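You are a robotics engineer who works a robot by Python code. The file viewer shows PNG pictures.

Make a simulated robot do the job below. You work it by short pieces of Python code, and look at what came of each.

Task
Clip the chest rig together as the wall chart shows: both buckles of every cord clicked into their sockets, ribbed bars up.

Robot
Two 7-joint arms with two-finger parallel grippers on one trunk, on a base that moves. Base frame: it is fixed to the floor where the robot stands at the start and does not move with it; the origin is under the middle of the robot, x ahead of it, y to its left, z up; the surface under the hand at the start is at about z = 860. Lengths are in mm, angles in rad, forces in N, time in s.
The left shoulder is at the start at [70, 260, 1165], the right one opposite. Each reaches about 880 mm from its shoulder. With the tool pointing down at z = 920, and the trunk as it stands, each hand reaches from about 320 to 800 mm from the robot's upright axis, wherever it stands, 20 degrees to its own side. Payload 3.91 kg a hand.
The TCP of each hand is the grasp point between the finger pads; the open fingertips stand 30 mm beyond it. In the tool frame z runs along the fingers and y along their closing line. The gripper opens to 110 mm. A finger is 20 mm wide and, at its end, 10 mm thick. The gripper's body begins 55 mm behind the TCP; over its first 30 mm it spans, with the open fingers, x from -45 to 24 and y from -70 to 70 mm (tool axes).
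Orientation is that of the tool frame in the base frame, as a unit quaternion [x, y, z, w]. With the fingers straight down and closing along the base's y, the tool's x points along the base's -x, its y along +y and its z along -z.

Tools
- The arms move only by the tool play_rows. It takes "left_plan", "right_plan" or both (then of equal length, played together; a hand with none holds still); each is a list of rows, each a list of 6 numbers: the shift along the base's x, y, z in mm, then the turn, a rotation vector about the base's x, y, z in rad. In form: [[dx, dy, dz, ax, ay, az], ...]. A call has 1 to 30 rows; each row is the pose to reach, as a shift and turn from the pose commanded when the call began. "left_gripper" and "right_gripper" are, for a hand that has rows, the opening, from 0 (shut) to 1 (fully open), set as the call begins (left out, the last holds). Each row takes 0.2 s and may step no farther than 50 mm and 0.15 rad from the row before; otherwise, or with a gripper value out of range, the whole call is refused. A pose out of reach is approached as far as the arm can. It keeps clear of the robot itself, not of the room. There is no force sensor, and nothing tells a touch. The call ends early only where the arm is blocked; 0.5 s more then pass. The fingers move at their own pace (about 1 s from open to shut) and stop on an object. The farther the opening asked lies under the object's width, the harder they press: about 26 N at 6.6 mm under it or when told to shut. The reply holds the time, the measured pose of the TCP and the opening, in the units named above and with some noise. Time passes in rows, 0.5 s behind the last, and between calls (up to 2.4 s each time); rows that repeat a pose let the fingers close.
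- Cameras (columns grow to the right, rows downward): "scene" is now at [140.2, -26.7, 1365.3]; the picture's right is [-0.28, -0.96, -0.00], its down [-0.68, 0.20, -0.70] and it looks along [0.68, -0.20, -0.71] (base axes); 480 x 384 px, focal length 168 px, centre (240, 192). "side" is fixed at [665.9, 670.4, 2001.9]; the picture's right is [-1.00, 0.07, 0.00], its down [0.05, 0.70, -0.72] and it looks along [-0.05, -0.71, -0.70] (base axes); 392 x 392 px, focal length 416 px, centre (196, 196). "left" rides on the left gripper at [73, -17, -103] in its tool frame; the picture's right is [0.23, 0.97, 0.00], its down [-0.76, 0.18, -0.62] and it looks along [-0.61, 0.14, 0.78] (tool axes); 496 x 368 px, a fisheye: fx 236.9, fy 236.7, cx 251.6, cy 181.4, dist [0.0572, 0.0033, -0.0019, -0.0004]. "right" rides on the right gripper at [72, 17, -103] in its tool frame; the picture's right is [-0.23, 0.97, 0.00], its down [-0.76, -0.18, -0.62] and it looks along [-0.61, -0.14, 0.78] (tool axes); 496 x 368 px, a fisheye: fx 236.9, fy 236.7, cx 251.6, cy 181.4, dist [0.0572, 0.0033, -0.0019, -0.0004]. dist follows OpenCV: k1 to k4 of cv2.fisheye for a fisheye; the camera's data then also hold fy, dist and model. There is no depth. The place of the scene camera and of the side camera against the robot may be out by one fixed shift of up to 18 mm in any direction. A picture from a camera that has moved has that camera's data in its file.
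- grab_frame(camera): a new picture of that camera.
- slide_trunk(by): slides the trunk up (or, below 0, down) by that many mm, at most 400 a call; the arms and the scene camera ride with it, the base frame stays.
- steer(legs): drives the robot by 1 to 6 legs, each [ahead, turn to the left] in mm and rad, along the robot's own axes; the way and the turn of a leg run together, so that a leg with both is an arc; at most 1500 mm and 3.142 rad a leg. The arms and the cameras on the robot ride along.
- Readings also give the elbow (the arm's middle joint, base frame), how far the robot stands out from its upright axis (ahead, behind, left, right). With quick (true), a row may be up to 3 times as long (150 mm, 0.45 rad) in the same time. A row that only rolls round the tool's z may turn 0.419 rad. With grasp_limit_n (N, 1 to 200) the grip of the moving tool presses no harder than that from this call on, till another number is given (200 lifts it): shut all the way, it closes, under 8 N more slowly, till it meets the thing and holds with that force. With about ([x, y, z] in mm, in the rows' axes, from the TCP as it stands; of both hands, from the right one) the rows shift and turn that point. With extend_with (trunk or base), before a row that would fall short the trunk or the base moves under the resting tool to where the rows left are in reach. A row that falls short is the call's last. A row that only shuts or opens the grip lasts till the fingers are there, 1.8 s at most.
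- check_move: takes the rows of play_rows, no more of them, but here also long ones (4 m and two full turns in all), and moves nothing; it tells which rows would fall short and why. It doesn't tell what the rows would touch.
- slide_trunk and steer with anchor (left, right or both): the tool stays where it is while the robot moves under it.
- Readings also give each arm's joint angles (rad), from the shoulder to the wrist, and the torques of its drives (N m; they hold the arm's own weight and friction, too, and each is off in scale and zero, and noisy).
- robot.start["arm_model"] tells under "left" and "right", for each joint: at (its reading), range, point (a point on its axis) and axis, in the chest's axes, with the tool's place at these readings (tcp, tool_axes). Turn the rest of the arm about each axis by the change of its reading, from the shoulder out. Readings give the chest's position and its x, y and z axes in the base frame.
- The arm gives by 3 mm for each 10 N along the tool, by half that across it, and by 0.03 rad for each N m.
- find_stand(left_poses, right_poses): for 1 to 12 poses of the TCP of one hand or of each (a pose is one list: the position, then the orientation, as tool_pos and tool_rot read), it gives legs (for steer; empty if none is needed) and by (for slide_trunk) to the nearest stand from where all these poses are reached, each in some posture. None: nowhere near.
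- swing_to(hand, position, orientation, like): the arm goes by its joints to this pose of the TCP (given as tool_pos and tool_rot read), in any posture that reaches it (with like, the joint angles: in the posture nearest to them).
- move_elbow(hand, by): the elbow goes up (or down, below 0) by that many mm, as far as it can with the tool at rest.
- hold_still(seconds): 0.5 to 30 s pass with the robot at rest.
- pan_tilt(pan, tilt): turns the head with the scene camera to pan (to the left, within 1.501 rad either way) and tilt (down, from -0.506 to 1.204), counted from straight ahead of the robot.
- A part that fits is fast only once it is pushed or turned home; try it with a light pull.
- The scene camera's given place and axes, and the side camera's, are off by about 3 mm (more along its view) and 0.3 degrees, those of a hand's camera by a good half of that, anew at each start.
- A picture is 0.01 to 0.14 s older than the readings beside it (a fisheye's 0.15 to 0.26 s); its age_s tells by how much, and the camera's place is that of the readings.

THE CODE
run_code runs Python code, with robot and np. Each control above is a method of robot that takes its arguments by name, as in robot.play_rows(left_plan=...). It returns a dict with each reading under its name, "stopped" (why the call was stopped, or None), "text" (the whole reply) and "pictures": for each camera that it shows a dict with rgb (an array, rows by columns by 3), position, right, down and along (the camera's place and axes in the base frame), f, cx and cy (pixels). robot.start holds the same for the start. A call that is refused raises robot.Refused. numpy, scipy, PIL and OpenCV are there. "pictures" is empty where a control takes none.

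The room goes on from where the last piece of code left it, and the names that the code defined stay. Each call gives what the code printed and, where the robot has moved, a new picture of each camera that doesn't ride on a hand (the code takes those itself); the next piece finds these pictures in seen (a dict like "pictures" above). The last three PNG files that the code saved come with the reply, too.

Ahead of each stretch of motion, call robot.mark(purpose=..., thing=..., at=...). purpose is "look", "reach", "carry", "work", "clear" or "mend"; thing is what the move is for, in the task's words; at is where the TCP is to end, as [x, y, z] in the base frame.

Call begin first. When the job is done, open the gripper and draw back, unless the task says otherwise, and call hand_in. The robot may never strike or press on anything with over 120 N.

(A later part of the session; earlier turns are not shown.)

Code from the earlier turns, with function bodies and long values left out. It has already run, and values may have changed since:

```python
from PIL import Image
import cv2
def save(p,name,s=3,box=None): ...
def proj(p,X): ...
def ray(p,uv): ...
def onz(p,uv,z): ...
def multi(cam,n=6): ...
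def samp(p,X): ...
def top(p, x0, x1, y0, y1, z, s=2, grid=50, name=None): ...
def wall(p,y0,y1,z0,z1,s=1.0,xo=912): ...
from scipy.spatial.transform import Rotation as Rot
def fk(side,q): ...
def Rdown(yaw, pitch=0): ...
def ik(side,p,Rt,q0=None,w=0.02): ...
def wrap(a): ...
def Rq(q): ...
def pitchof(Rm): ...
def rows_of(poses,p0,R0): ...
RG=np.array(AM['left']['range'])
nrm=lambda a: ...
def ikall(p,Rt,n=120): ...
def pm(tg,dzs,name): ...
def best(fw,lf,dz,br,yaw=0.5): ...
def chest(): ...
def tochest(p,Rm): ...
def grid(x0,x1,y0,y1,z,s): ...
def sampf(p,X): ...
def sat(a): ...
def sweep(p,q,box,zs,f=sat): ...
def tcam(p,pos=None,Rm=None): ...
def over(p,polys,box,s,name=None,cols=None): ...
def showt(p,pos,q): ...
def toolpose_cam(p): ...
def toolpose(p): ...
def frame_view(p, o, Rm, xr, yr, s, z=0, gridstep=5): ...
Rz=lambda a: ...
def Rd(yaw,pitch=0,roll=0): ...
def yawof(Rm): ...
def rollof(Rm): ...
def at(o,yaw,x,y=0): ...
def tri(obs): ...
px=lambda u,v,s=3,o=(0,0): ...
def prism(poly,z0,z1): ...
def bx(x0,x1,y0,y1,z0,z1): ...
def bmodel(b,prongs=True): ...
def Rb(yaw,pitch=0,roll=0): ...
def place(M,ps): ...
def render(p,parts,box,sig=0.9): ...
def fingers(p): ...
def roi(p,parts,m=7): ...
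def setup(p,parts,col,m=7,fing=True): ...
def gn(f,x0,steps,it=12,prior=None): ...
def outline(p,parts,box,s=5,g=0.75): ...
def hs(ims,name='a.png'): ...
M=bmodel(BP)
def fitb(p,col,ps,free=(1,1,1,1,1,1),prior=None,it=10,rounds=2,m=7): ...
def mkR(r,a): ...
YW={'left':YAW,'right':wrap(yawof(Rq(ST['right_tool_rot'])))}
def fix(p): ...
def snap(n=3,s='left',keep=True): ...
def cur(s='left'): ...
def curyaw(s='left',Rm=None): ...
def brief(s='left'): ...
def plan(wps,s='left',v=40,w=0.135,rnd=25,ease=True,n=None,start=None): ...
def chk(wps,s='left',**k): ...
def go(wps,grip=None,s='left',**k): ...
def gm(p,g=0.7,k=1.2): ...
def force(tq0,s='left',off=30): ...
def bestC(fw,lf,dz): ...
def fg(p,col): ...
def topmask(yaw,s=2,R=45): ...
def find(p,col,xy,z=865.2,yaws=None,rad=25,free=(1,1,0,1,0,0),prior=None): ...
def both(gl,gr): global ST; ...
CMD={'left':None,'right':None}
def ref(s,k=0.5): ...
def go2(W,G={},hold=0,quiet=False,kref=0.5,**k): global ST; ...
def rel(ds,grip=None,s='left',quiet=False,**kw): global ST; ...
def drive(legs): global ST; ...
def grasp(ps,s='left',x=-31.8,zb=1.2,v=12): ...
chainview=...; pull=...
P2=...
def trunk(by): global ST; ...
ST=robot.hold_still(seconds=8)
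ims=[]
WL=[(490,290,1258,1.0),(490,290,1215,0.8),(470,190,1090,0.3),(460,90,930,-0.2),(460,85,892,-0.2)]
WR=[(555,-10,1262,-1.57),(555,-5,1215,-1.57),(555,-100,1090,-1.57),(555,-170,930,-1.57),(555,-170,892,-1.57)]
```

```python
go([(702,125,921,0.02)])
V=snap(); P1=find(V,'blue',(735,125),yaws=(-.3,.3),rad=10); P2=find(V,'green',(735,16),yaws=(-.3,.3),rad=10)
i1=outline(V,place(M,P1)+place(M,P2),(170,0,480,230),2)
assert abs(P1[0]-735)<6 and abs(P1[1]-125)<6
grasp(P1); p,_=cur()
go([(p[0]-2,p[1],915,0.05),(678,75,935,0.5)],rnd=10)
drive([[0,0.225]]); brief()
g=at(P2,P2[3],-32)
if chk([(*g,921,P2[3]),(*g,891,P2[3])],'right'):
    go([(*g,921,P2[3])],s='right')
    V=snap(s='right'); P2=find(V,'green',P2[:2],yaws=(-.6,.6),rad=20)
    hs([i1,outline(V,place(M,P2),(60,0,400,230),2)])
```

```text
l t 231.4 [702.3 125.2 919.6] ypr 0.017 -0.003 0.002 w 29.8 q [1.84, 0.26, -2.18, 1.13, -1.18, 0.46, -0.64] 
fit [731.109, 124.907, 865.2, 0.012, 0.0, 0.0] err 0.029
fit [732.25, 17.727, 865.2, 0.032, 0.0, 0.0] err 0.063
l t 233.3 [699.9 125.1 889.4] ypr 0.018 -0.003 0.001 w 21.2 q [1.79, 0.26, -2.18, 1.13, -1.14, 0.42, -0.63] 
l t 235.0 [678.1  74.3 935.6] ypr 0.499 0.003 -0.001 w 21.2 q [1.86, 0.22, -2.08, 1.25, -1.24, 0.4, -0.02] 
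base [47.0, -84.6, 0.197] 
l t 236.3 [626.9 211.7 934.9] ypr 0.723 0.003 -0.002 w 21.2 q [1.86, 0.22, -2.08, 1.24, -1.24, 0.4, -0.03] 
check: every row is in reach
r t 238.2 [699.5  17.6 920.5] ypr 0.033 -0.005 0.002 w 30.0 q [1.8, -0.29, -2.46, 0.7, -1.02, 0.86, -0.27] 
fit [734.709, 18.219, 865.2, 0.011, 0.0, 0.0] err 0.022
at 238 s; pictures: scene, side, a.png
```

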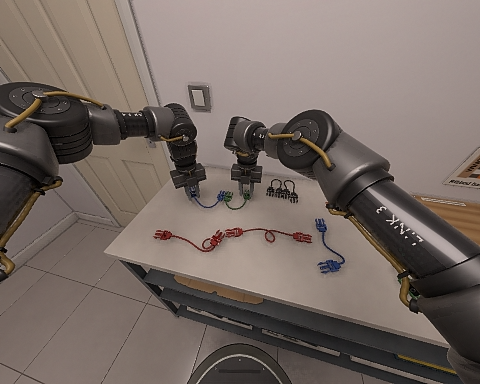

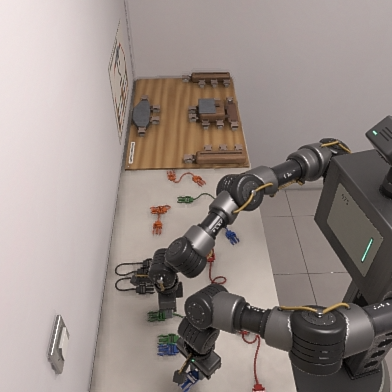

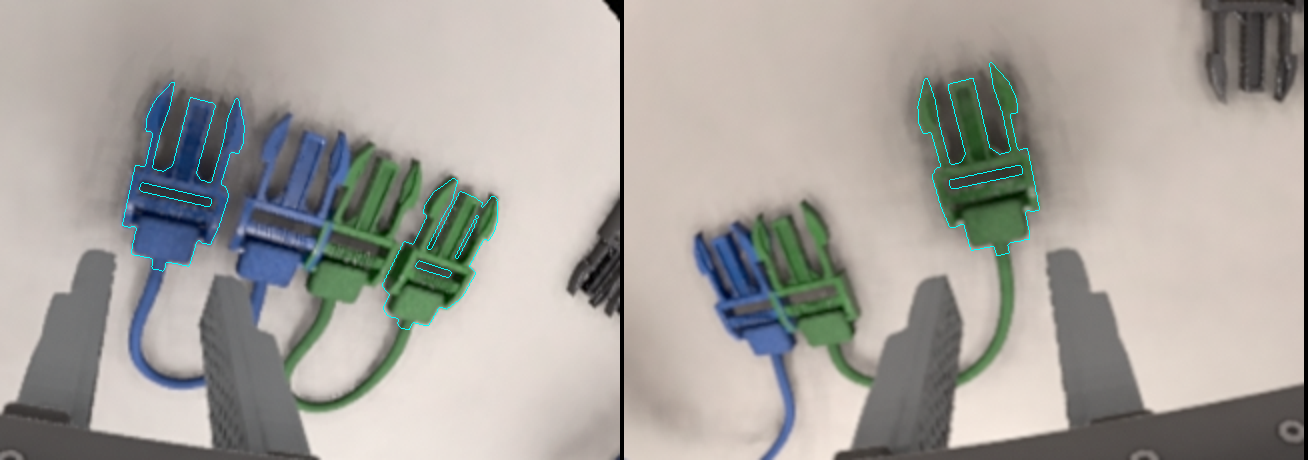

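```python
grasp(P2,'right')
WL=[(615,210,1010,1.1),(590,210,1112,np.pi/2)];WR=[(680,0,1000,-0.6),(590,-75,1112,-np.pi/2)]
if chk(WL+[(590,265,1112,np.pi/2)]) and chk(WR+[(590,-130,1112,-np.pi/2)],'right'):
    go2({'left':WL,'right':WR})
    tqL=np.array(ST['left_joint torques']);tqR=np.array(ST['right_joint torques'])
    pull(100,8,0); chainview()
```

```text
r t 239.8 [701.9  17.9 896.3] ypr 0.006 0.013 -0.000 w 26.5 q [1.74, -0.3, -2.47, 0.66, -1.0, 0.81, -0.25] 
check: every row is in reach
check: every row is in reach
l t 243.1 [ 591.9  208.9 1112.6] ypr 1.568 -0.002 -0.005 w 21.2 q [2.27, 0.2, -2.24, 1.35, -1.25, 0.77, 0.85] 
r t 243.1 [ 589.3  -75.2 1111.7] ypr -1.573 0.006 -0.000 w 26.5 q [2.27, 0.13, -2.03, 1.54, -1.25, 0.7, 1.55] 
dist 384.6 pitch -0.000 0.007 w 21.2 0.0 F [ 0.3 -0.8 -0. ] [-0.4  1.1 -2.3]
at 246 s; pictures: scene, side, a.png
```

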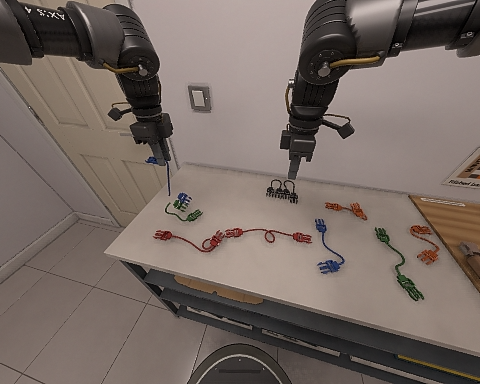

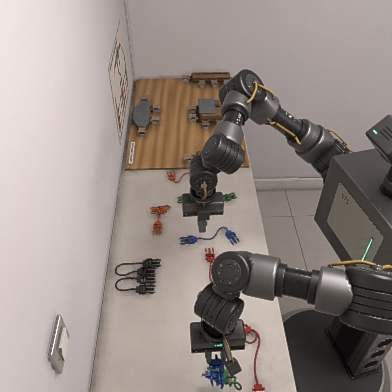

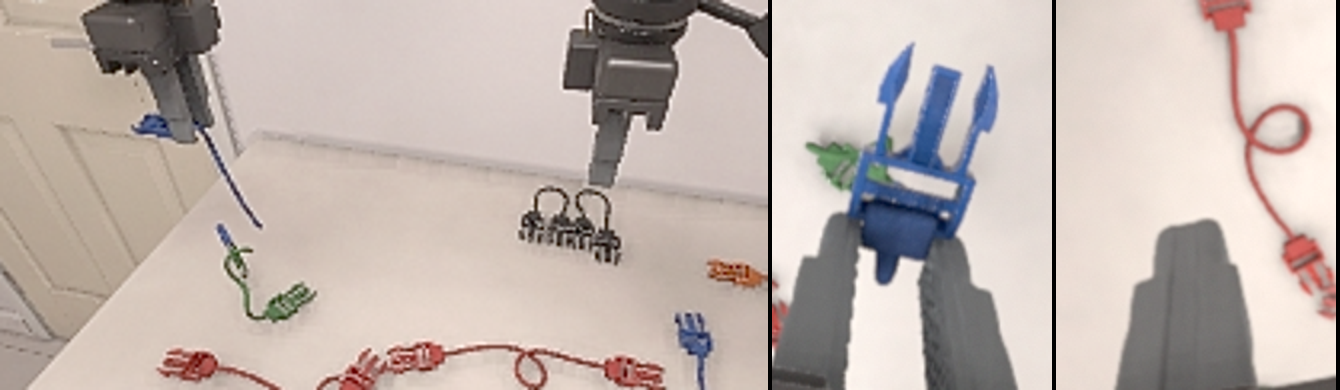

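```python
ST=robot.hold_still(seconds=1)
C=multi('scene',1); V=snap(1); hs([top(C,420,800,20,400,865,1.8,50),over(gm(V),[],(100,0,400,230),3)])
```

```text
at 250 s; pictures: scene, side, a.png
```

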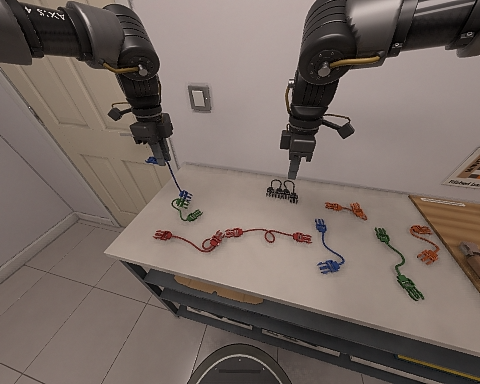

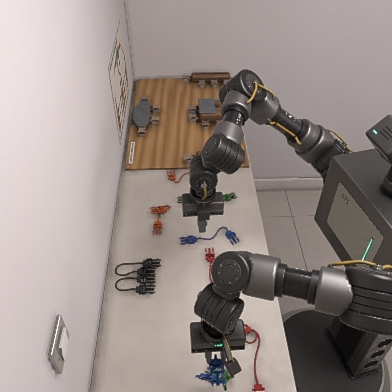

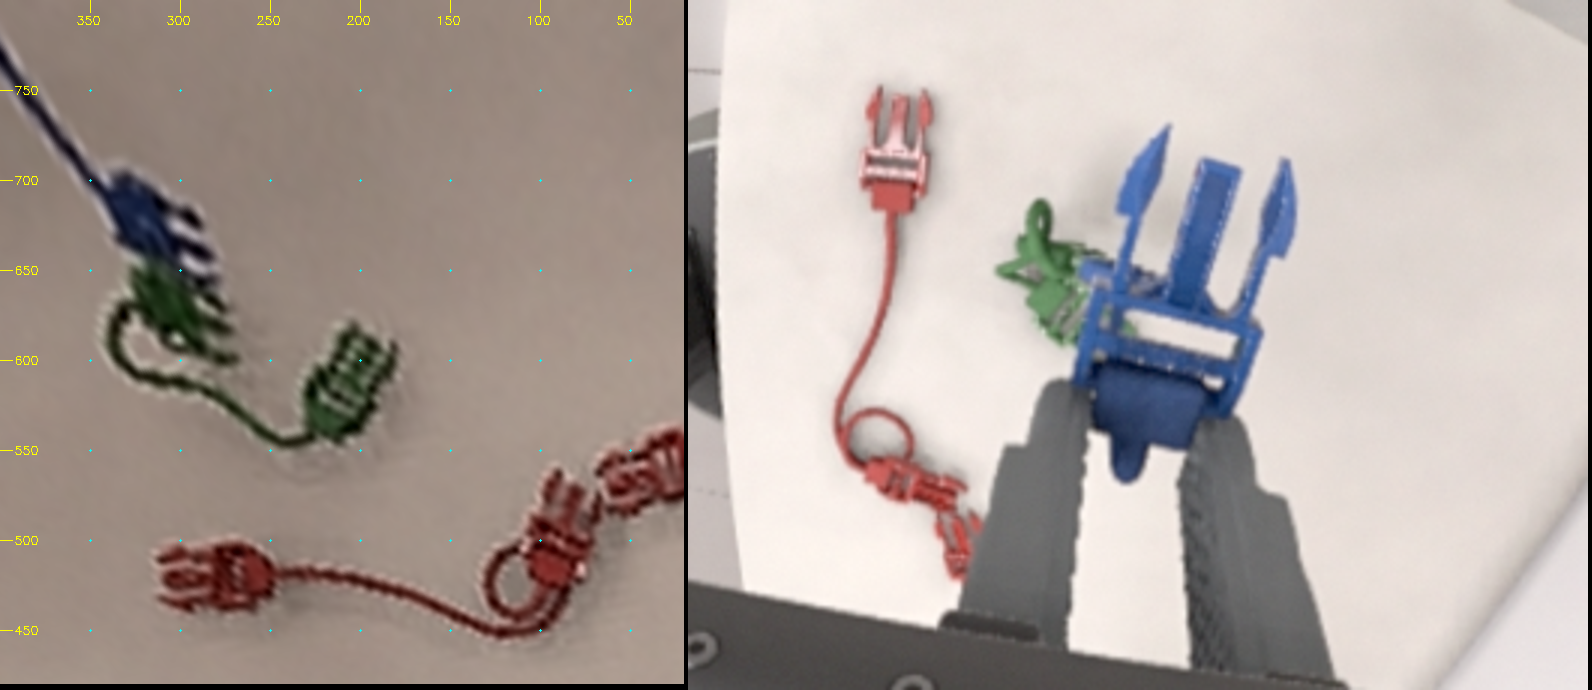

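```python
h0=ST['robot x, y, heading'][2]
ST=robot.steer(legs=[[0,0.29]],anchor='left'); YW['right']+=0.29; CMD['left']=CMD['right']=None; print(ST['robot x, y, heading'],ST['stopped'])
WL=[(590,330,1060,1.6),(565,400,985,1.7)];WR=[(560,120,1000,-0.9),(548,212,925,-0.5)]
if chk(WL):
    go2({'left':WL,'right':[(570,60,1060,-1.0)]},v=30)
    if chk(WR[1:],'right'):
        go(WR[1:],s='right',grip=34)
        V=snap(s='right'); P2=find(V,'green',(575,198),rad=30)
        hs([outline(V,place(M,P2),(60,0,400,230),3)])
```

```text
[47.9, -84.7, 0.487] None
check: every row is in reach
l t 259.4 [564.6 400.8 983.1] ypr 1.702 0.004 -0.004 w 21.2 q [1.93, 0.01, -2.43, 0.83, -1.14, 0.82, 0.49] 
r t 259.4 [ 570.8   60.  1058.9] ypr -1.004 0.000 0.005 w 0.0 q [2.2, 0.2, -2.06, 1.66, -1.17, 0.59, 1.34] 
check: every row is in reach
r t 261.2 [546.8 212.3 925.9] ypr -0.498 0.002 -0.001 w 33.9 q [1.9, -0.23, -2.19, 1.12, -1.05, 0.57, 0.82] 
fit [571.782, 199.755, 865.2, -0.679, 0.0, 0.0] err 0.023
at 261 s; pictures: scene, side, a.png
```

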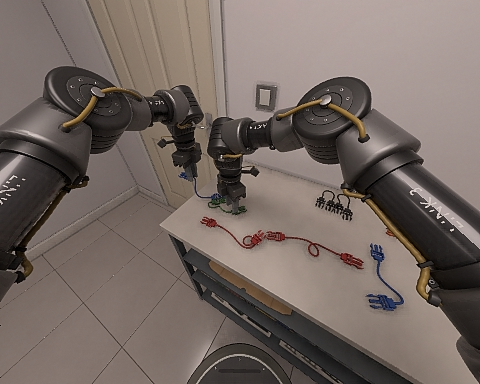

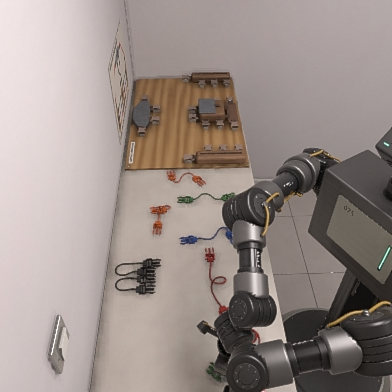

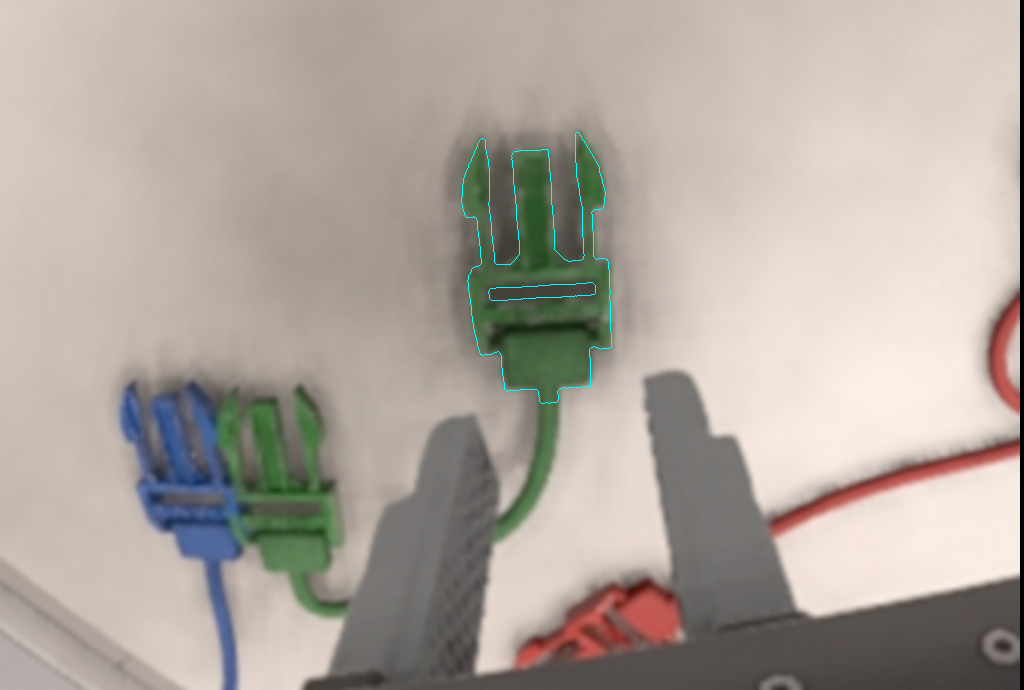

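```python
def grasp(ps,s='left',x=-31.6,zb=1.2,v=12,wexp=21,back=2.2,pitch=0):
    y=YW[s]+wrap(ps[3]-YW[s]); z=ps[2]-5.2+30+zb; z0=cur(s)[0][2]; g=at(ps,ps[3],x); g0=at(ps,ps[3],x-back)
    go([(*g0,min(z0-3,z+13),y,pitch),(*g0,z+1.5,y,pitch),(*g,z,y,pitch)],s=s,v=v,rnd=3,quiet=True,kref=1.0,hold=0)
    dz=cur(s)[0][2]-z
    if dz>2.8: brief(s); raise RuntimeError('too high by %.1f'%dz)
    rel([(0,0,0)],grip=0,s=s)
    if abs(ST[s+'_grip_width']-wexp)>1.2: raise RuntimeError('odd width')
grasp(P2,'right'); h=ST['robot x, y, heading'][2]; c,A=chest()
pl=c+A@[580,140,-52]; pr=c+A@[580,-140,-52]
WL=[(*pl,h+np.pi/2)];WR=[(560,200,985,-0.75),(*pr,h-np.pi/2)]
if chk(WL) and chk(WR,'right'):
    go2({'left':WL,'right':WR}); drive([[0,-0.035-h]]); brief(); brief('right')
    tqL=np.array(ST['left_joint torques']);tqR=np.array(ST['right_joint torques'])
    pull(108,8,0,dirn=(0.035,1,0)); chainview()
```

```text
r t 263.0 [549.  218.8 890.5] ypr -0.685 0.001 0.001 w 20.9 q [1.8, -0.26, -2.18, 1.04, -1.08, 0.52, 0.96] 
check: every row is in reach
check: every row is in reach
l t 265.3 [ 495.9  308.8 1111.4] ypr 2.053 0.000 0.002 w 21.2 q [2.26, 0.14, -2.18, 1.37, -1.23, 0.76, 1.15] 
r t 265.3 [ 625.8   60.7 1110.2] ypr -1.083 -0.002 -0.001 w 20.9 q [2.26, 0.14, -2.19, 1.38, -1.23, 0.77, 1.15] 
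base [45.4, -85.8, -0.035] 
l t 268.0 [ 632.8   31.2 1111.3] ypr 1.530 0.001 -0.002 w 21.2 q [2.26, 0.13, -2.18, 1.37, -1.24, 0.77, 1.14] 
r t 268.0 [ 622.7 -248.7 1108.8] ypr -1.605 -0.004 -0.002 w 20.9 q [2.26, 0.14, -2.18, 1.38, -1.23, 0.76, 1.15] 
dist 387.9 pitch 0.000 -0.004 w 20.9 20.9 F [-0.1 -0.9  0.3] [0.5 0.8 0.5]
at 271 s; pictures: scene, side, a.png
```

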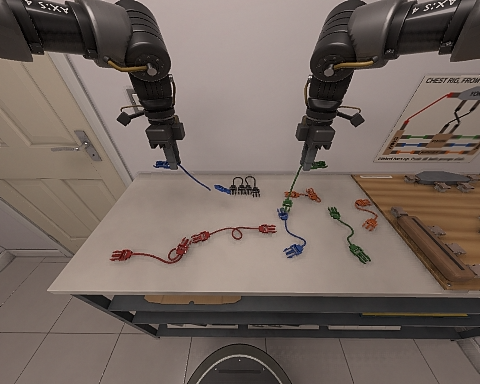

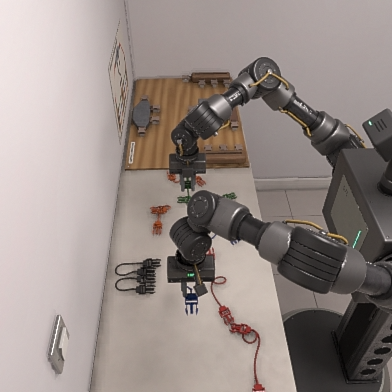

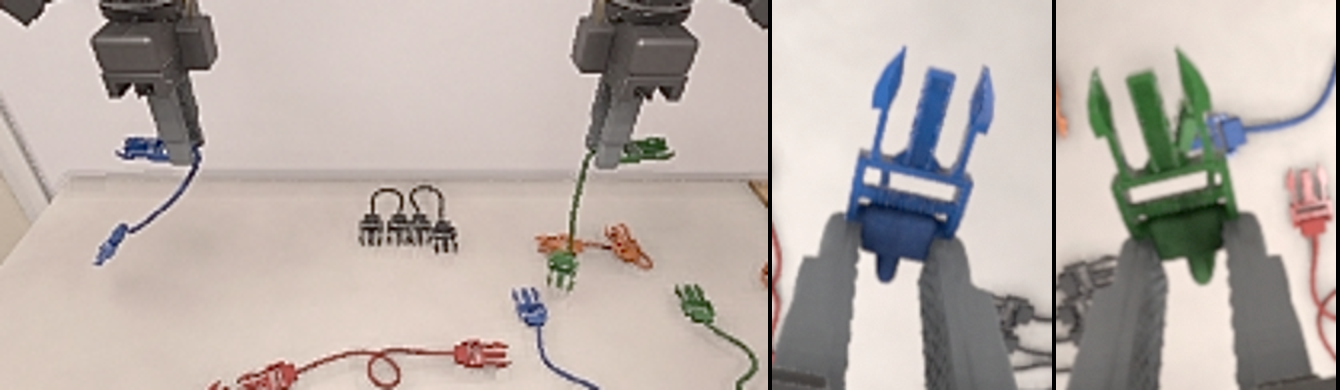

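```python
ST=robot.hold_still(seconds=4)
robot.mark(purpose='mend',thing='blue and green cords, parted: lay them on the bench',at=[620,165,892])
WL=[(625,300,1110,0.4),(625,300,1066,0.2),(622,230,1000,0),(620,168,925,-0.2),(620,165,892,-0.2)]
WR=[(470,-375,1108,-0.3),(465,-375,1066,-0.1),(535,-372,1003,0),(588,-370,925,0),(590,-370,892,0)]
if chk(WL) and chk(WR,'right'):
    go2({'left':WL,'right':WR},v=28,rnd=25)
    both(30,30)
    C=multi('scene',2); top(C,360,900,-560,400,865,1.2,50,'a.png')
    def tilted(ps,x,pitch,zb=1.0):
        # TCP such that the fingers' low front corner stands at x behind the buckle's front face, zb over the bench
        Rm=Rd(ps[3],pitch); return np.r_[at(ps,ps[3],x),ps[2]-5.2+zb]-Rm@[10,0,30]
    for pt in (-0.3,-0.45):
        a=tilted([772,-80,865.2,np.pi-0.03],-24,pt); b=tilted([752,-180,865.2,-np.pi-0.03],-24,pt); print(a,b)
        chk([(620,165,940,0),(*(a+[0,0,30]),np.pi-0.03,pt),(*a,np.pi-0.03,pt)]); chk([(590,-370,940,0),(*(b+[0,0,30]),-np.pi-0.03,pt),(*b,-np.pi-0.03,pt)],'right')
```

```text
check: every row is in reach
check: every row is in reach
l t 283.3 [619.1 165.1 894.3] ypr -0.198 0.003 -0.006 w 21.1 q [1.89, 0.51, -2.19, 1.64, -1.1, 0.24, -0.63] 
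r t 283.3 [ 589.4 -370.2  892.6] ypr -0.001 -0.003 0.003 w 21.0 q [1.89, 0.51, -2.18, 1.68, -1.1, 0.23, -0.47] 
[796.67665003 -80.74052167 892.61529674] [ 776.67665003 -180.74052167  892.61529674]
check: left hand would fall short: row 25, 26, 27 (row 25: joint 3 at its end (1 is at the shoulder); short by 11.0 mm and 4.817 rad; another posture of the arm reaches the last pose; with extend_with the robot looks for a place from which the rows are in reach)
check: right hand would fall short: row 26 (row 26: joint 3 at its end (1 is at the shoulder); short by 12.0 mm and 4.381 rad; another posture of the arm reaches the last pose; with extend_with the robot looks for a place from which the rows are in reach)
[791.9465257  -80.59857535 892.36306841] [ 771.9465257  -180.59857535  892.36306841]
check: left hand would fall short: row 25 (row 25: joint 3 at its end (1 is at the shoulder); short by 10.0 mm and 4.276 rad; another posture of the arm reaches the last pose; with extend_with the robot looks for a place from which the rows are in reach)
check: right hand would fall short: row 26 (row 26: joint 3 at its end (1 is at the shoulder); short by 10.0 mm and 3.997 rad; another posture of the arm reaches the last pose; with extend_with the robot looks for a place from which the rows are in reach)
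at 284 s; pictures: scene, side, a.png
```

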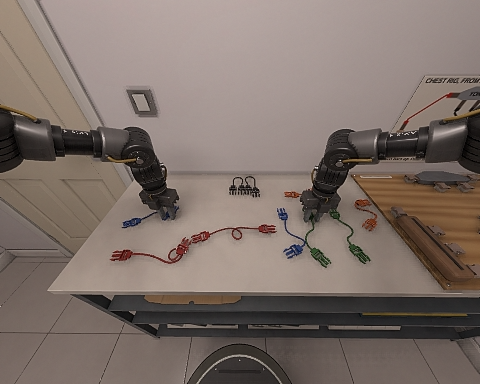

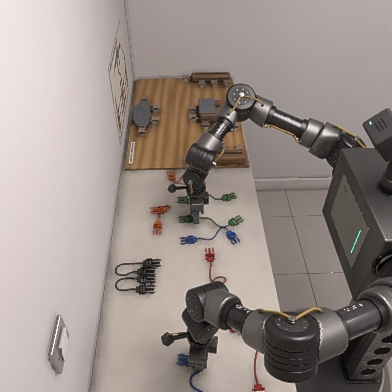

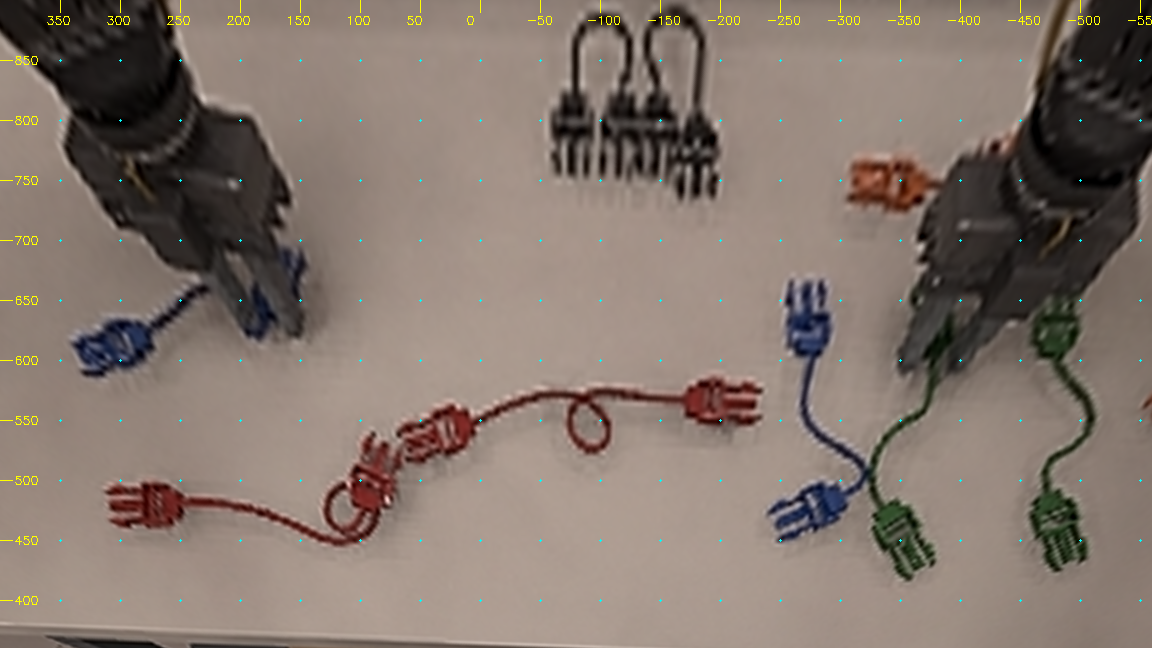

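```python
def rows_of(poses,p0,R0):
    out=[];prev=np.zeros(3)
    for p,Rm in poses:
        r=Rot.from_matrix(Rm@R0.T).as_rotvec(); n=np.linalg.norm(r)
        if n>1e-6:
            r2=r/n*(n-2*np.pi)
            if np.linalg.norm(r2-prev)<np.linalg.norm(r-prev): r=r2
        prev=r; out.append([float(round(x,4)) for x in np.r_[p-p0,r]])
    return out
for pt in (-0.3,-0.45,-0.55):
    a=tilted([772,-80,865.2,np.pi-0.03],-24,pt); b=tilted([752,-180,865.2,-np.pi-0.03],-24,pt)
    chk([(620,165,940,0),(700,0,960,2.6,pt*0.7),(*(a+[0,0,30]),np.pi-0.03,pt),(*a,np.pi-0.03,pt)]); chk([(590,-370,940,0),(680,-270,960,-2.6,pt*0.7),(*(b+[0,0,30]),-np.pi-0.03,pt),(*b,-np.pi-0.03,pt)],'right')
```

```text
check: left hand would fall short: row 26, 27 (row 26: joint 3 at its end (1 is at the shoulder); short by 5.0 mm and 0.017 rad; another posture of the arm reaches the last pose; with extend_with the robot looks for a place from which the rows are in reach)
check: every row is in reach
check: every row is in reach
check: every row is in reach
check: every row is in reach
check: every row is in reach
at 284 s; pictures: scene, side
```

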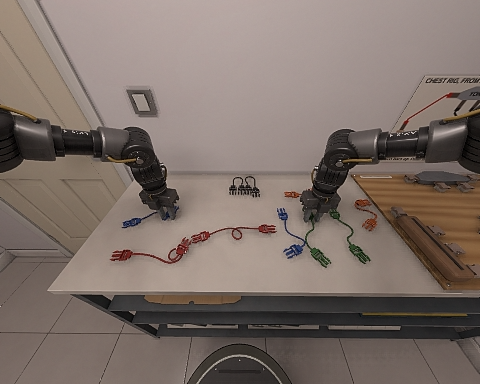

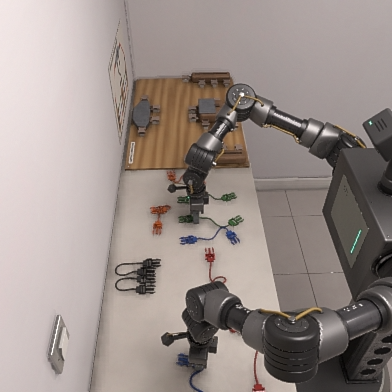

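```python
_fg=fg
def fg(p,col):
    if col!='black': return _fg(p,col)
    l=p['rgb'].astype(np.float32).mean(-1); B=np.percentile(l[10:200,120:380],70)
    if p.get('wood'):
        a=p['rgb'].astype(np.float32); c=(a[...,0]-a[...,2])/(a[...,0]+a[...,2]+8)
        return np.clip((0.17-c)/0.1,0,1)*np.clip((0.95*B-l)/(0.3*B),0,1)
    return np.clip((0.52*B-l)/(0.22*B),0,1)
robot.mark(purpose='mend',thing='black cords stuck together',at=[795,-80,918])
pt=-0.38; a=tilted([772,-80,865.2,np.pi-0.03],-25,pt)
go2({'left':[(620,165,940,-0.2),(700,20,960,2.4,pt*0.7),(*(a+[0,0,26]),np.pi-0.03,pt)],'right':[(590,-370,940,0),(660,-330,965,-2.7,-0.2)]})
V=snap(); P1=find(V,'black',(772,-80),yaws=(2.8,3.4),rad=10); P2=find(V,'black',(752,-180),yaws=(2.7,3.5),rad=12)
hs([outline(V,place(M,P1)+place(M,P2),(0,0,380,230),3,0.6)])
```

```text
l t 290.5 [793.4 -81.2 919. ] ypr 3.104 -0.380 0.006 w 30.2 q [1.63, -0.32, -2.14, 0.3, -1.12, 0.32, 2.35] 
r t 290.5 [ 660.4 -331.   965.6] ypr -2.698 -0.198 -0.001 w 30.1 q [1.87, 0.48, -1.9, 1.51, -1.23, 0.17, 2.13] 
fit [771.451, -79.806, 865.2, 3.106, 0.0, 0.0] err 0.044
fit [752.303, -178.726, 865.2, 3.161, 0.0, 0.0] err 0.095
at 291 s; pictures: scene, side, a.png
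```

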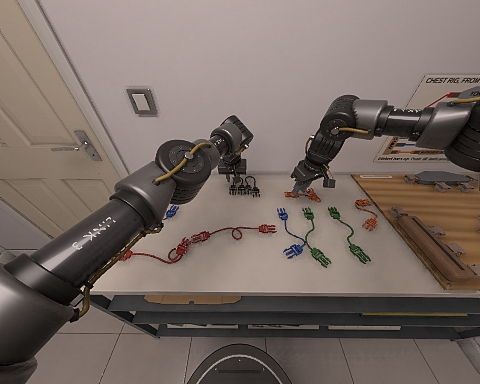

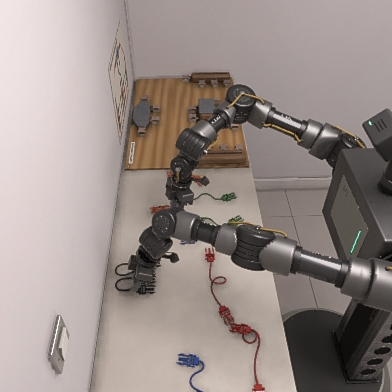

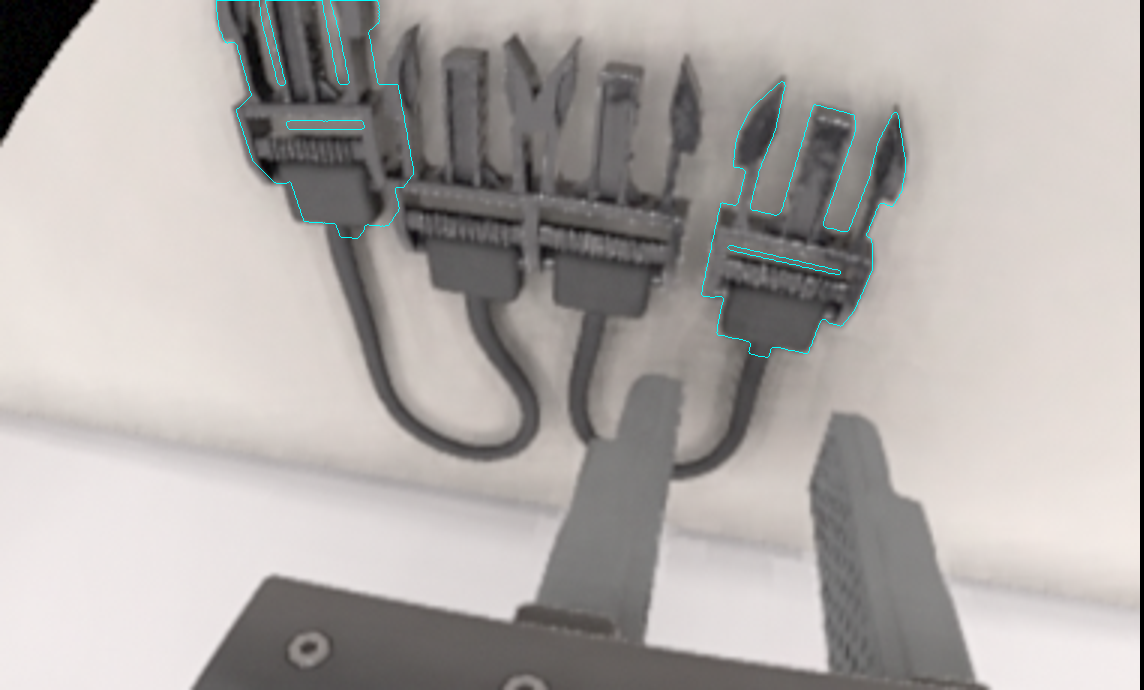

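```python
def grasp_t(ps,pt,s='left',x=-23.8,zb=1.0):
    y=YW[s]+wrap(ps[3]-YW[s]); a=tilted(ps,x,pt,zb); b=tilted(ps,x-2.5,pt,zb)
    go([(*(b+[0,0,13]),y,pt),(*(b+[0,0,1.5]),y,pt),(*a,y,pt)],s=s,v=12,rnd=3,quiet=True,kref=1.0)
    d=cur(s)[0]-a; print('off',d.round(1))
    if d[2]>2.8: raise RuntimeError('too high')
    rel([(0,0,0)],grip=0,s=s)
    if abs(ST[s+'_grip_width']-21)>1.2: raise RuntimeError('odd width')
grasp_t(P1,-0.45)
p,_=cur(); b=tilted([752,-181,865.2,-np.pi],-26,-0.35)
WL=[(p[0]-3,p[1]+5,915,3.05,-0.45),(740,40,940,2.4,-0.3),(715,85,945,1.9,-0.15)]
if chk(WL):
    go(WL,rnd=12)
    go([(*(b+[0,0,26]),-np.pi,-0.35)],s='right')
    V=snap(s='right'); P2=find(V,'black',(752,-180),rad=25)
    hs([outline(V,place(M,P2),(60,0,480,230),2.5,0.6)])
```

```text
off [ 2.   1.6 -0.6]
l t 292.5 [793.1 -79.2 893.1] ypr 3.113 -0.450 -0.008 w 20.9 q [1.56, -0.16, -1.76, 0.56, -1.12, -0.14, 2.31] 
check: every row is in reach
l t 295.1 [715.   86.1 942.8] ypr 1.905 -0.153 -0.002 w 20.8 q [1.78, 0.3, -1.91, 1.09, -1.27, 0.36, 1.19] 
r t 297.0 [ 776.4 -181.6  919. ] ypr -3.143 -0.351 -0.000 w 30.1 q [1.68, -0.08, -1.92, 0.71, -1.16, 0.09, 2.38] 
fit [752.035, -181.83, 865.2, -3.008, 0.0, 0.0] err 0.032
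at 297 s; pictures: scene, side, a.png
```

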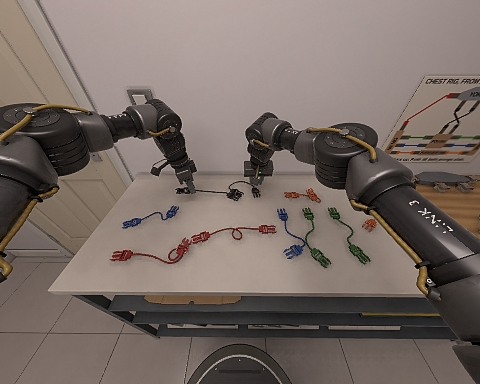

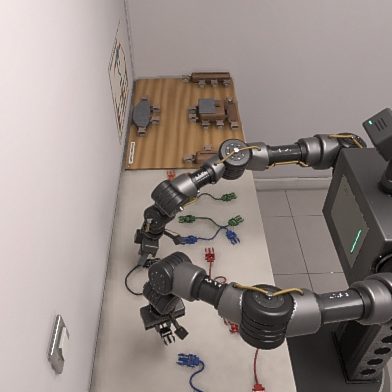

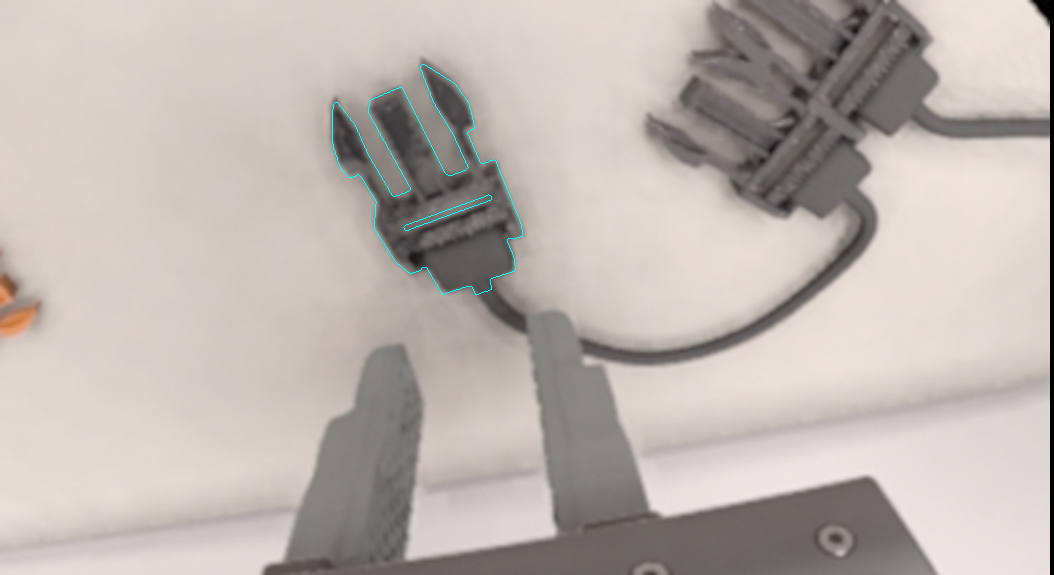

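```python
grasp_t(P2,-0.35,'right'); p,_=cur('right')
WL=[(660,90,1030,1.7,-0.05),(590,85,1155,np.pi/2,0)];WR=[(p[0]-8,p[1],925,-3.0,-0.35),(690,-215,1030,-2.3,-0.2),(590,-255,1155,-np.pi/2,0)]
if chk(WL+[(590,160,1155,np.pi/2)]) and chk(WR+[(590,-330,1155,-np.pi/2)],'right'):
    go2({'left':WL,'right':WR})
    tqL=np.array(ST['left_joint torques']);tqR=np.array(ST['right_joint torques'])
    pull(135,9,0); chainview()
```

```text
off [-0.3 -0.7 -0.4]
r t 299.6 [ 774.7 -179.5  892. ] ypr -3.004 -0.349 -0.004 w 21.2 q [1.64, -0.05, -1.94, 0.75, -1.08, 0.09, 2.27] 
check: every row is in reach
check: every row is in reach
l t 302.8 [ 590.    86.1 1155. ] ypr 1.571 0.004 -0.003 w 20.8 q [2.4, 0.29, -2.17, 1.57, -1.28, 0.79, 1.19] 
r t 302.8 [ 590.9 -253.8 1154.7] ypr -1.568 0.001 0.003 w 21.2 q [2.38, 0.18, -2.18, 1.48, -1.24, 0.83, 1.14] 
dist 472.7 pitch 0.003 -0.002 w 20.9 20.9 F [ 0.1 -0.6 -0.1] [-0.4  0.6  0.3]
at 306 s; pictures: scene, side, a.png
```

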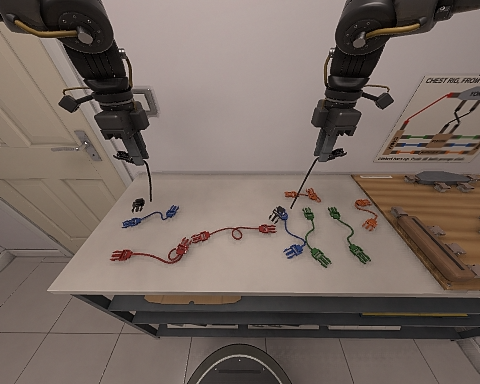

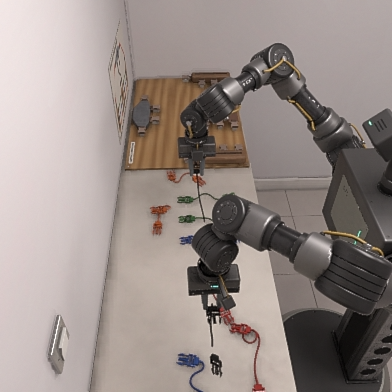

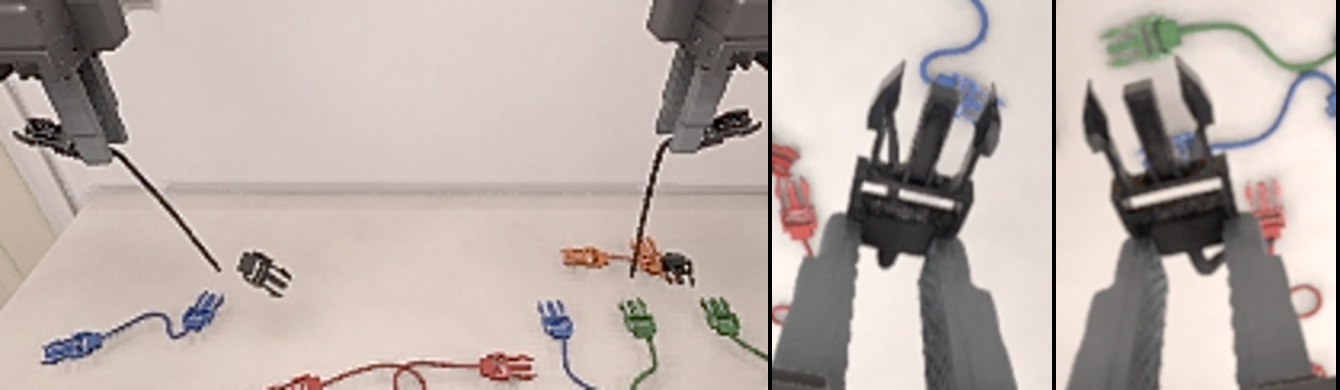

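```python
ST=robot.hold_still(seconds=4)
robot.mark(purpose='mend',thing='black cords, parted: lay them on the bench',at=[668,-15,896])
WL=[(670,105,1150,0.5),(670,105,1092,0.3),(670,40,1010,0.1),(668,-13,925,0),(668,-15,896,0)]
WR=[(640,-85,1160,-0.6),(640,-85,1115,-0.4),(655,-150,1020,-0.2),(670,-205,925,0),(670,-207,895.5,0)]
if chk(WL) and chk(WR,'right'):
    go2({'left':WL,'right':WR},v=28,rnd=25)
    both(30,30)
    robot.mark(purpose='clear',thing='black cords',at=[600,10,1105])
    c,A=chest()
    go2({'left':[(668,-15,940,0),(*(c+A@[572,99,-58]),0.0)],'right':[(670,-207,940,0),(*(c+A@[420,-330,-115]),-0.035)]})
    C=multi('scene',3); top(C,360,900,-680,400,865,1.3,50,'a.png')
```

```text
check: every row is in reach
check: right hand would fall short: row 8, 9 (row 8: the arm would meet the robot's body; short by 11.0 mm and 0.052 rad; another posture of the arm reaches the last pose; with extend_with the robot looks for a place from which the rows are in reach)
at 313 s; pictures: scene, side
```

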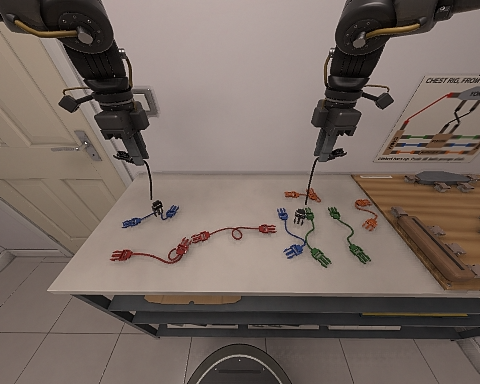

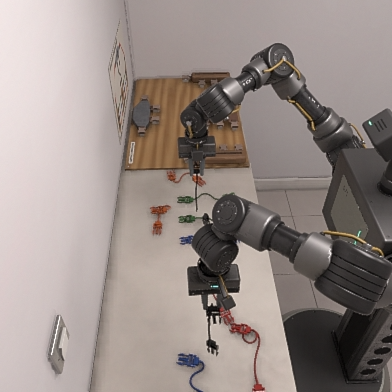

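```python
WR=[(625,-130,1158,-0.6),(625,-130,1112,-0.4),(660,-175,1020,-0.2),(695,-213,925,0),(695,-215,895.5,0)]
if chk(WR,'right'):
    go2({'left':WL,'right':WR},v=28,rnd=25)
    both(30,30)
    robot.mark(purpose='clear',thing='black cords',at=[620,-7,1105])
    c,A=chest()
    go2({'left':[(668,-15,940,0),(*(c+A@[572,99,-58]),0.0)],'right':[(695,-215,940,0),(*(c+A@[420,-330,-115]),-0.035)]})
    C=multi('scene',3); top(C,360,900,-680,400,865,1.3,50,'a.png')
```

```text
check: every row is in reach
l t 321.0 [667.3 -15.3 896.9] ypr 0.003 -0.003 -0.000 w 20.8 q [1.85, 0.02, -2.24, 1.22, -1.02, 0.49, -0.29] 
r t 321.0 [ 695.4 -216.   895.2] ypr -0.001 -0.000 -0.001 w 21.1 q [1.79, -0.03, -2.25, 0.96, -1.1, 0.56, -0.55] 
l t 324.5 [ 623.6   -7.8 1104.1] ypr -0.006 -0.001 0.002 w 30.0 q [2.24, 0.07, -2.13, 1.36, -1.23, 0.76, -0.31] 
r t 324.5 [ 456.  -430.2 1046.8] ypr -0.035 0.004 0.003 w 29.8 q [2.4, 0.81, -2.18, 2.21, -1.28, 0.44, -0.28]
at 324 s; pictures: scene, side, a.png
```

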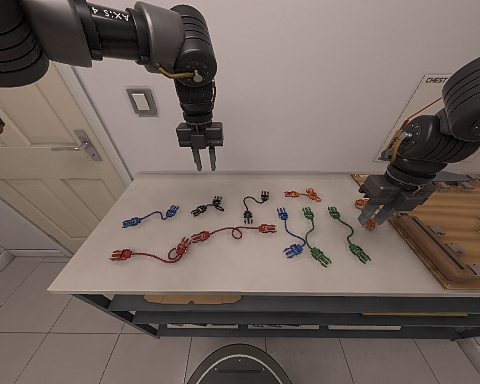

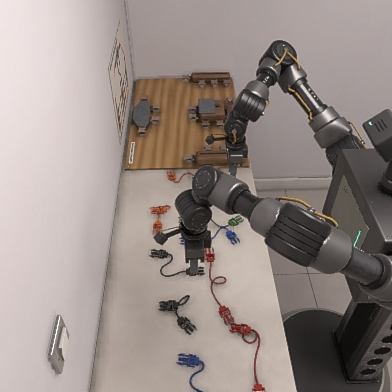

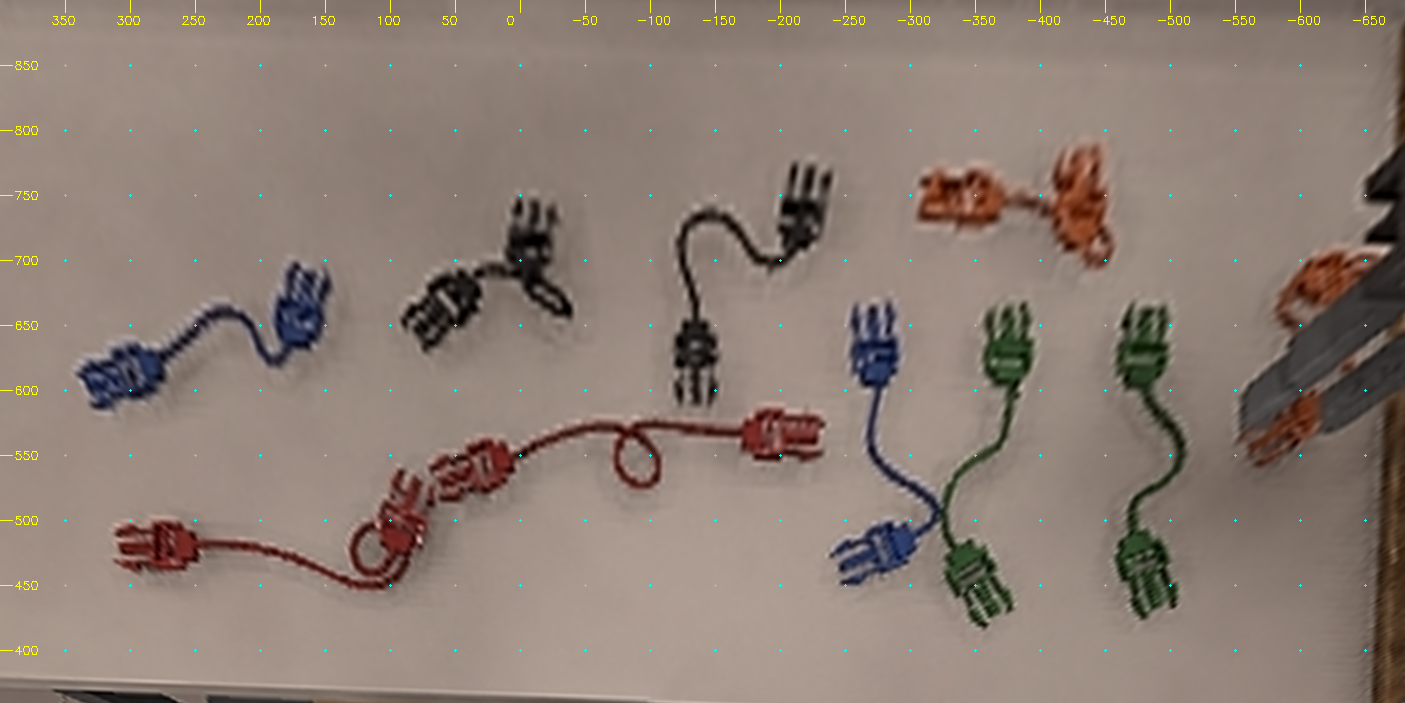

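```python
robot.mark(purpose='reach',thing='orange cord',at=[672,-606,925])
drive([[-45,0],[0,-1.571],[362,0]])
pt=np.array([540,-750,1085.]);T=ikall(*tochest(pt,Rd(-1.57))); T=T[(T[:,1]>1.62)&(T[:,0]<1.2)]
mg=np.min(np.minimum(T[:,:6]-RG[:6,0],RG[:6,1]-T[:,:6]),1); k=np.argmin(np.abs(T[:,4]+1.1)); print(T[k,:7].round(2),mg[k])
ST=robot.swing_to(hand='left',position=[float(x) for x in pt],orientation=[float(x) for x in Rot.from_matrix(Rd(-1.57)).as_quat()],like=[float(x) for x in T[k,:7]]); YW['left']=-1.57; CMD['left']=None; brief()
ST=robot.pan_tilt(pan=0.9,tilt=0.7)
if chk([(672,-606,925,-1.57),(672,-606,891,-1.57)]):
    go([(672,-606,925,-1.57)],grip=44)
    V=snap(); P1=find(V,'orange',(672,-622),yaws=(-2,-1.1),rad=15)
    hs([outline(V,place(M,P1),(60,0,480,230),2)])
```

```text
base [-5.3, -445.1, -1.596] 
[ 0.22  2.3  -0.31  2.14 -1.12  0.57 -1.04] 0.2635985580335354
l t 336.3 [ 540.  -750.  1083.9] ypr -1.573 0.003 0.002 w 30.0 q [0.22, 2.29, -0.3, 2.13, -1.15, 0.57, -1.05] 
check: every row is in reach
l t 339.9 [ 672.6 -606.3  924.8] ypr -1.571 -0.002 0.002 w 44.1 q [0.62, 2.18, -1.27, 1.96, -0.89, 0.26, -1.59] 
fit [673.334, -618.816, 865.2, -1.43, 0.0, 0.0] err 0.021
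at 340 s; pictures: scene, side, a.png
```

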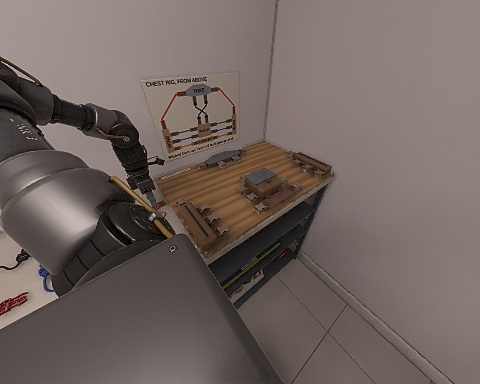

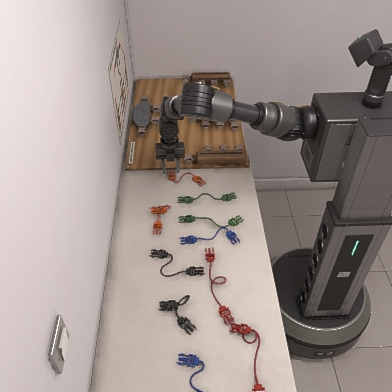

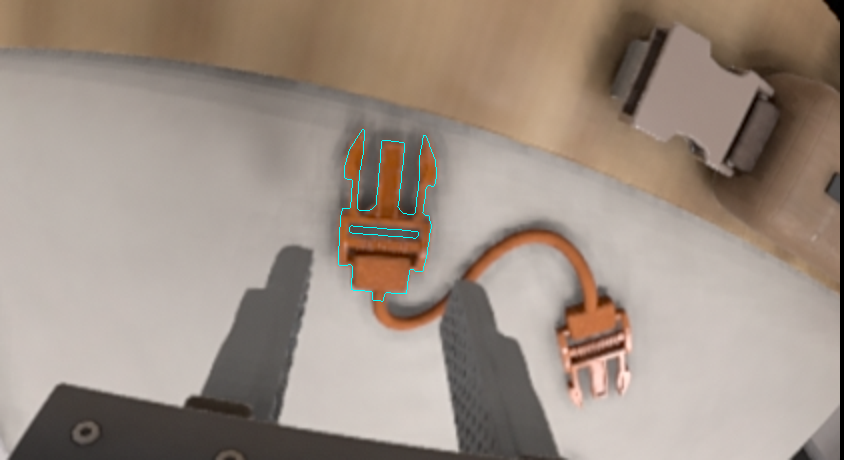

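```python
def foot(p,ps,x=-14.5,w=40,s=5,R=55):
    im=frame_view(gm(p,0.8,1.15),np.r_[ps[:2],ps[2]-1],Rz(ps[3]),(-R-10,R-15),(-R,R),s,gridstep=0)
    for sg in(1,-1):
        q=[((R-yy)*s,(R-15-xx)*s) for xx,yy in[(x-10,sg*w/2),(x+10,sg*w/2),(x+10,sg*(w/2+10)),(x-10,sg*(w/2+10))]]
        cv2.polylines(im,[np.round(q).astype(np.int32)],True,(0,255,255),1)
    return im
VA=V
hs([foot(V,P1),over(gm(snap(8)),[],(355,0,465,100),7)])
```

```text
at 340 s; pictures: a.png
```

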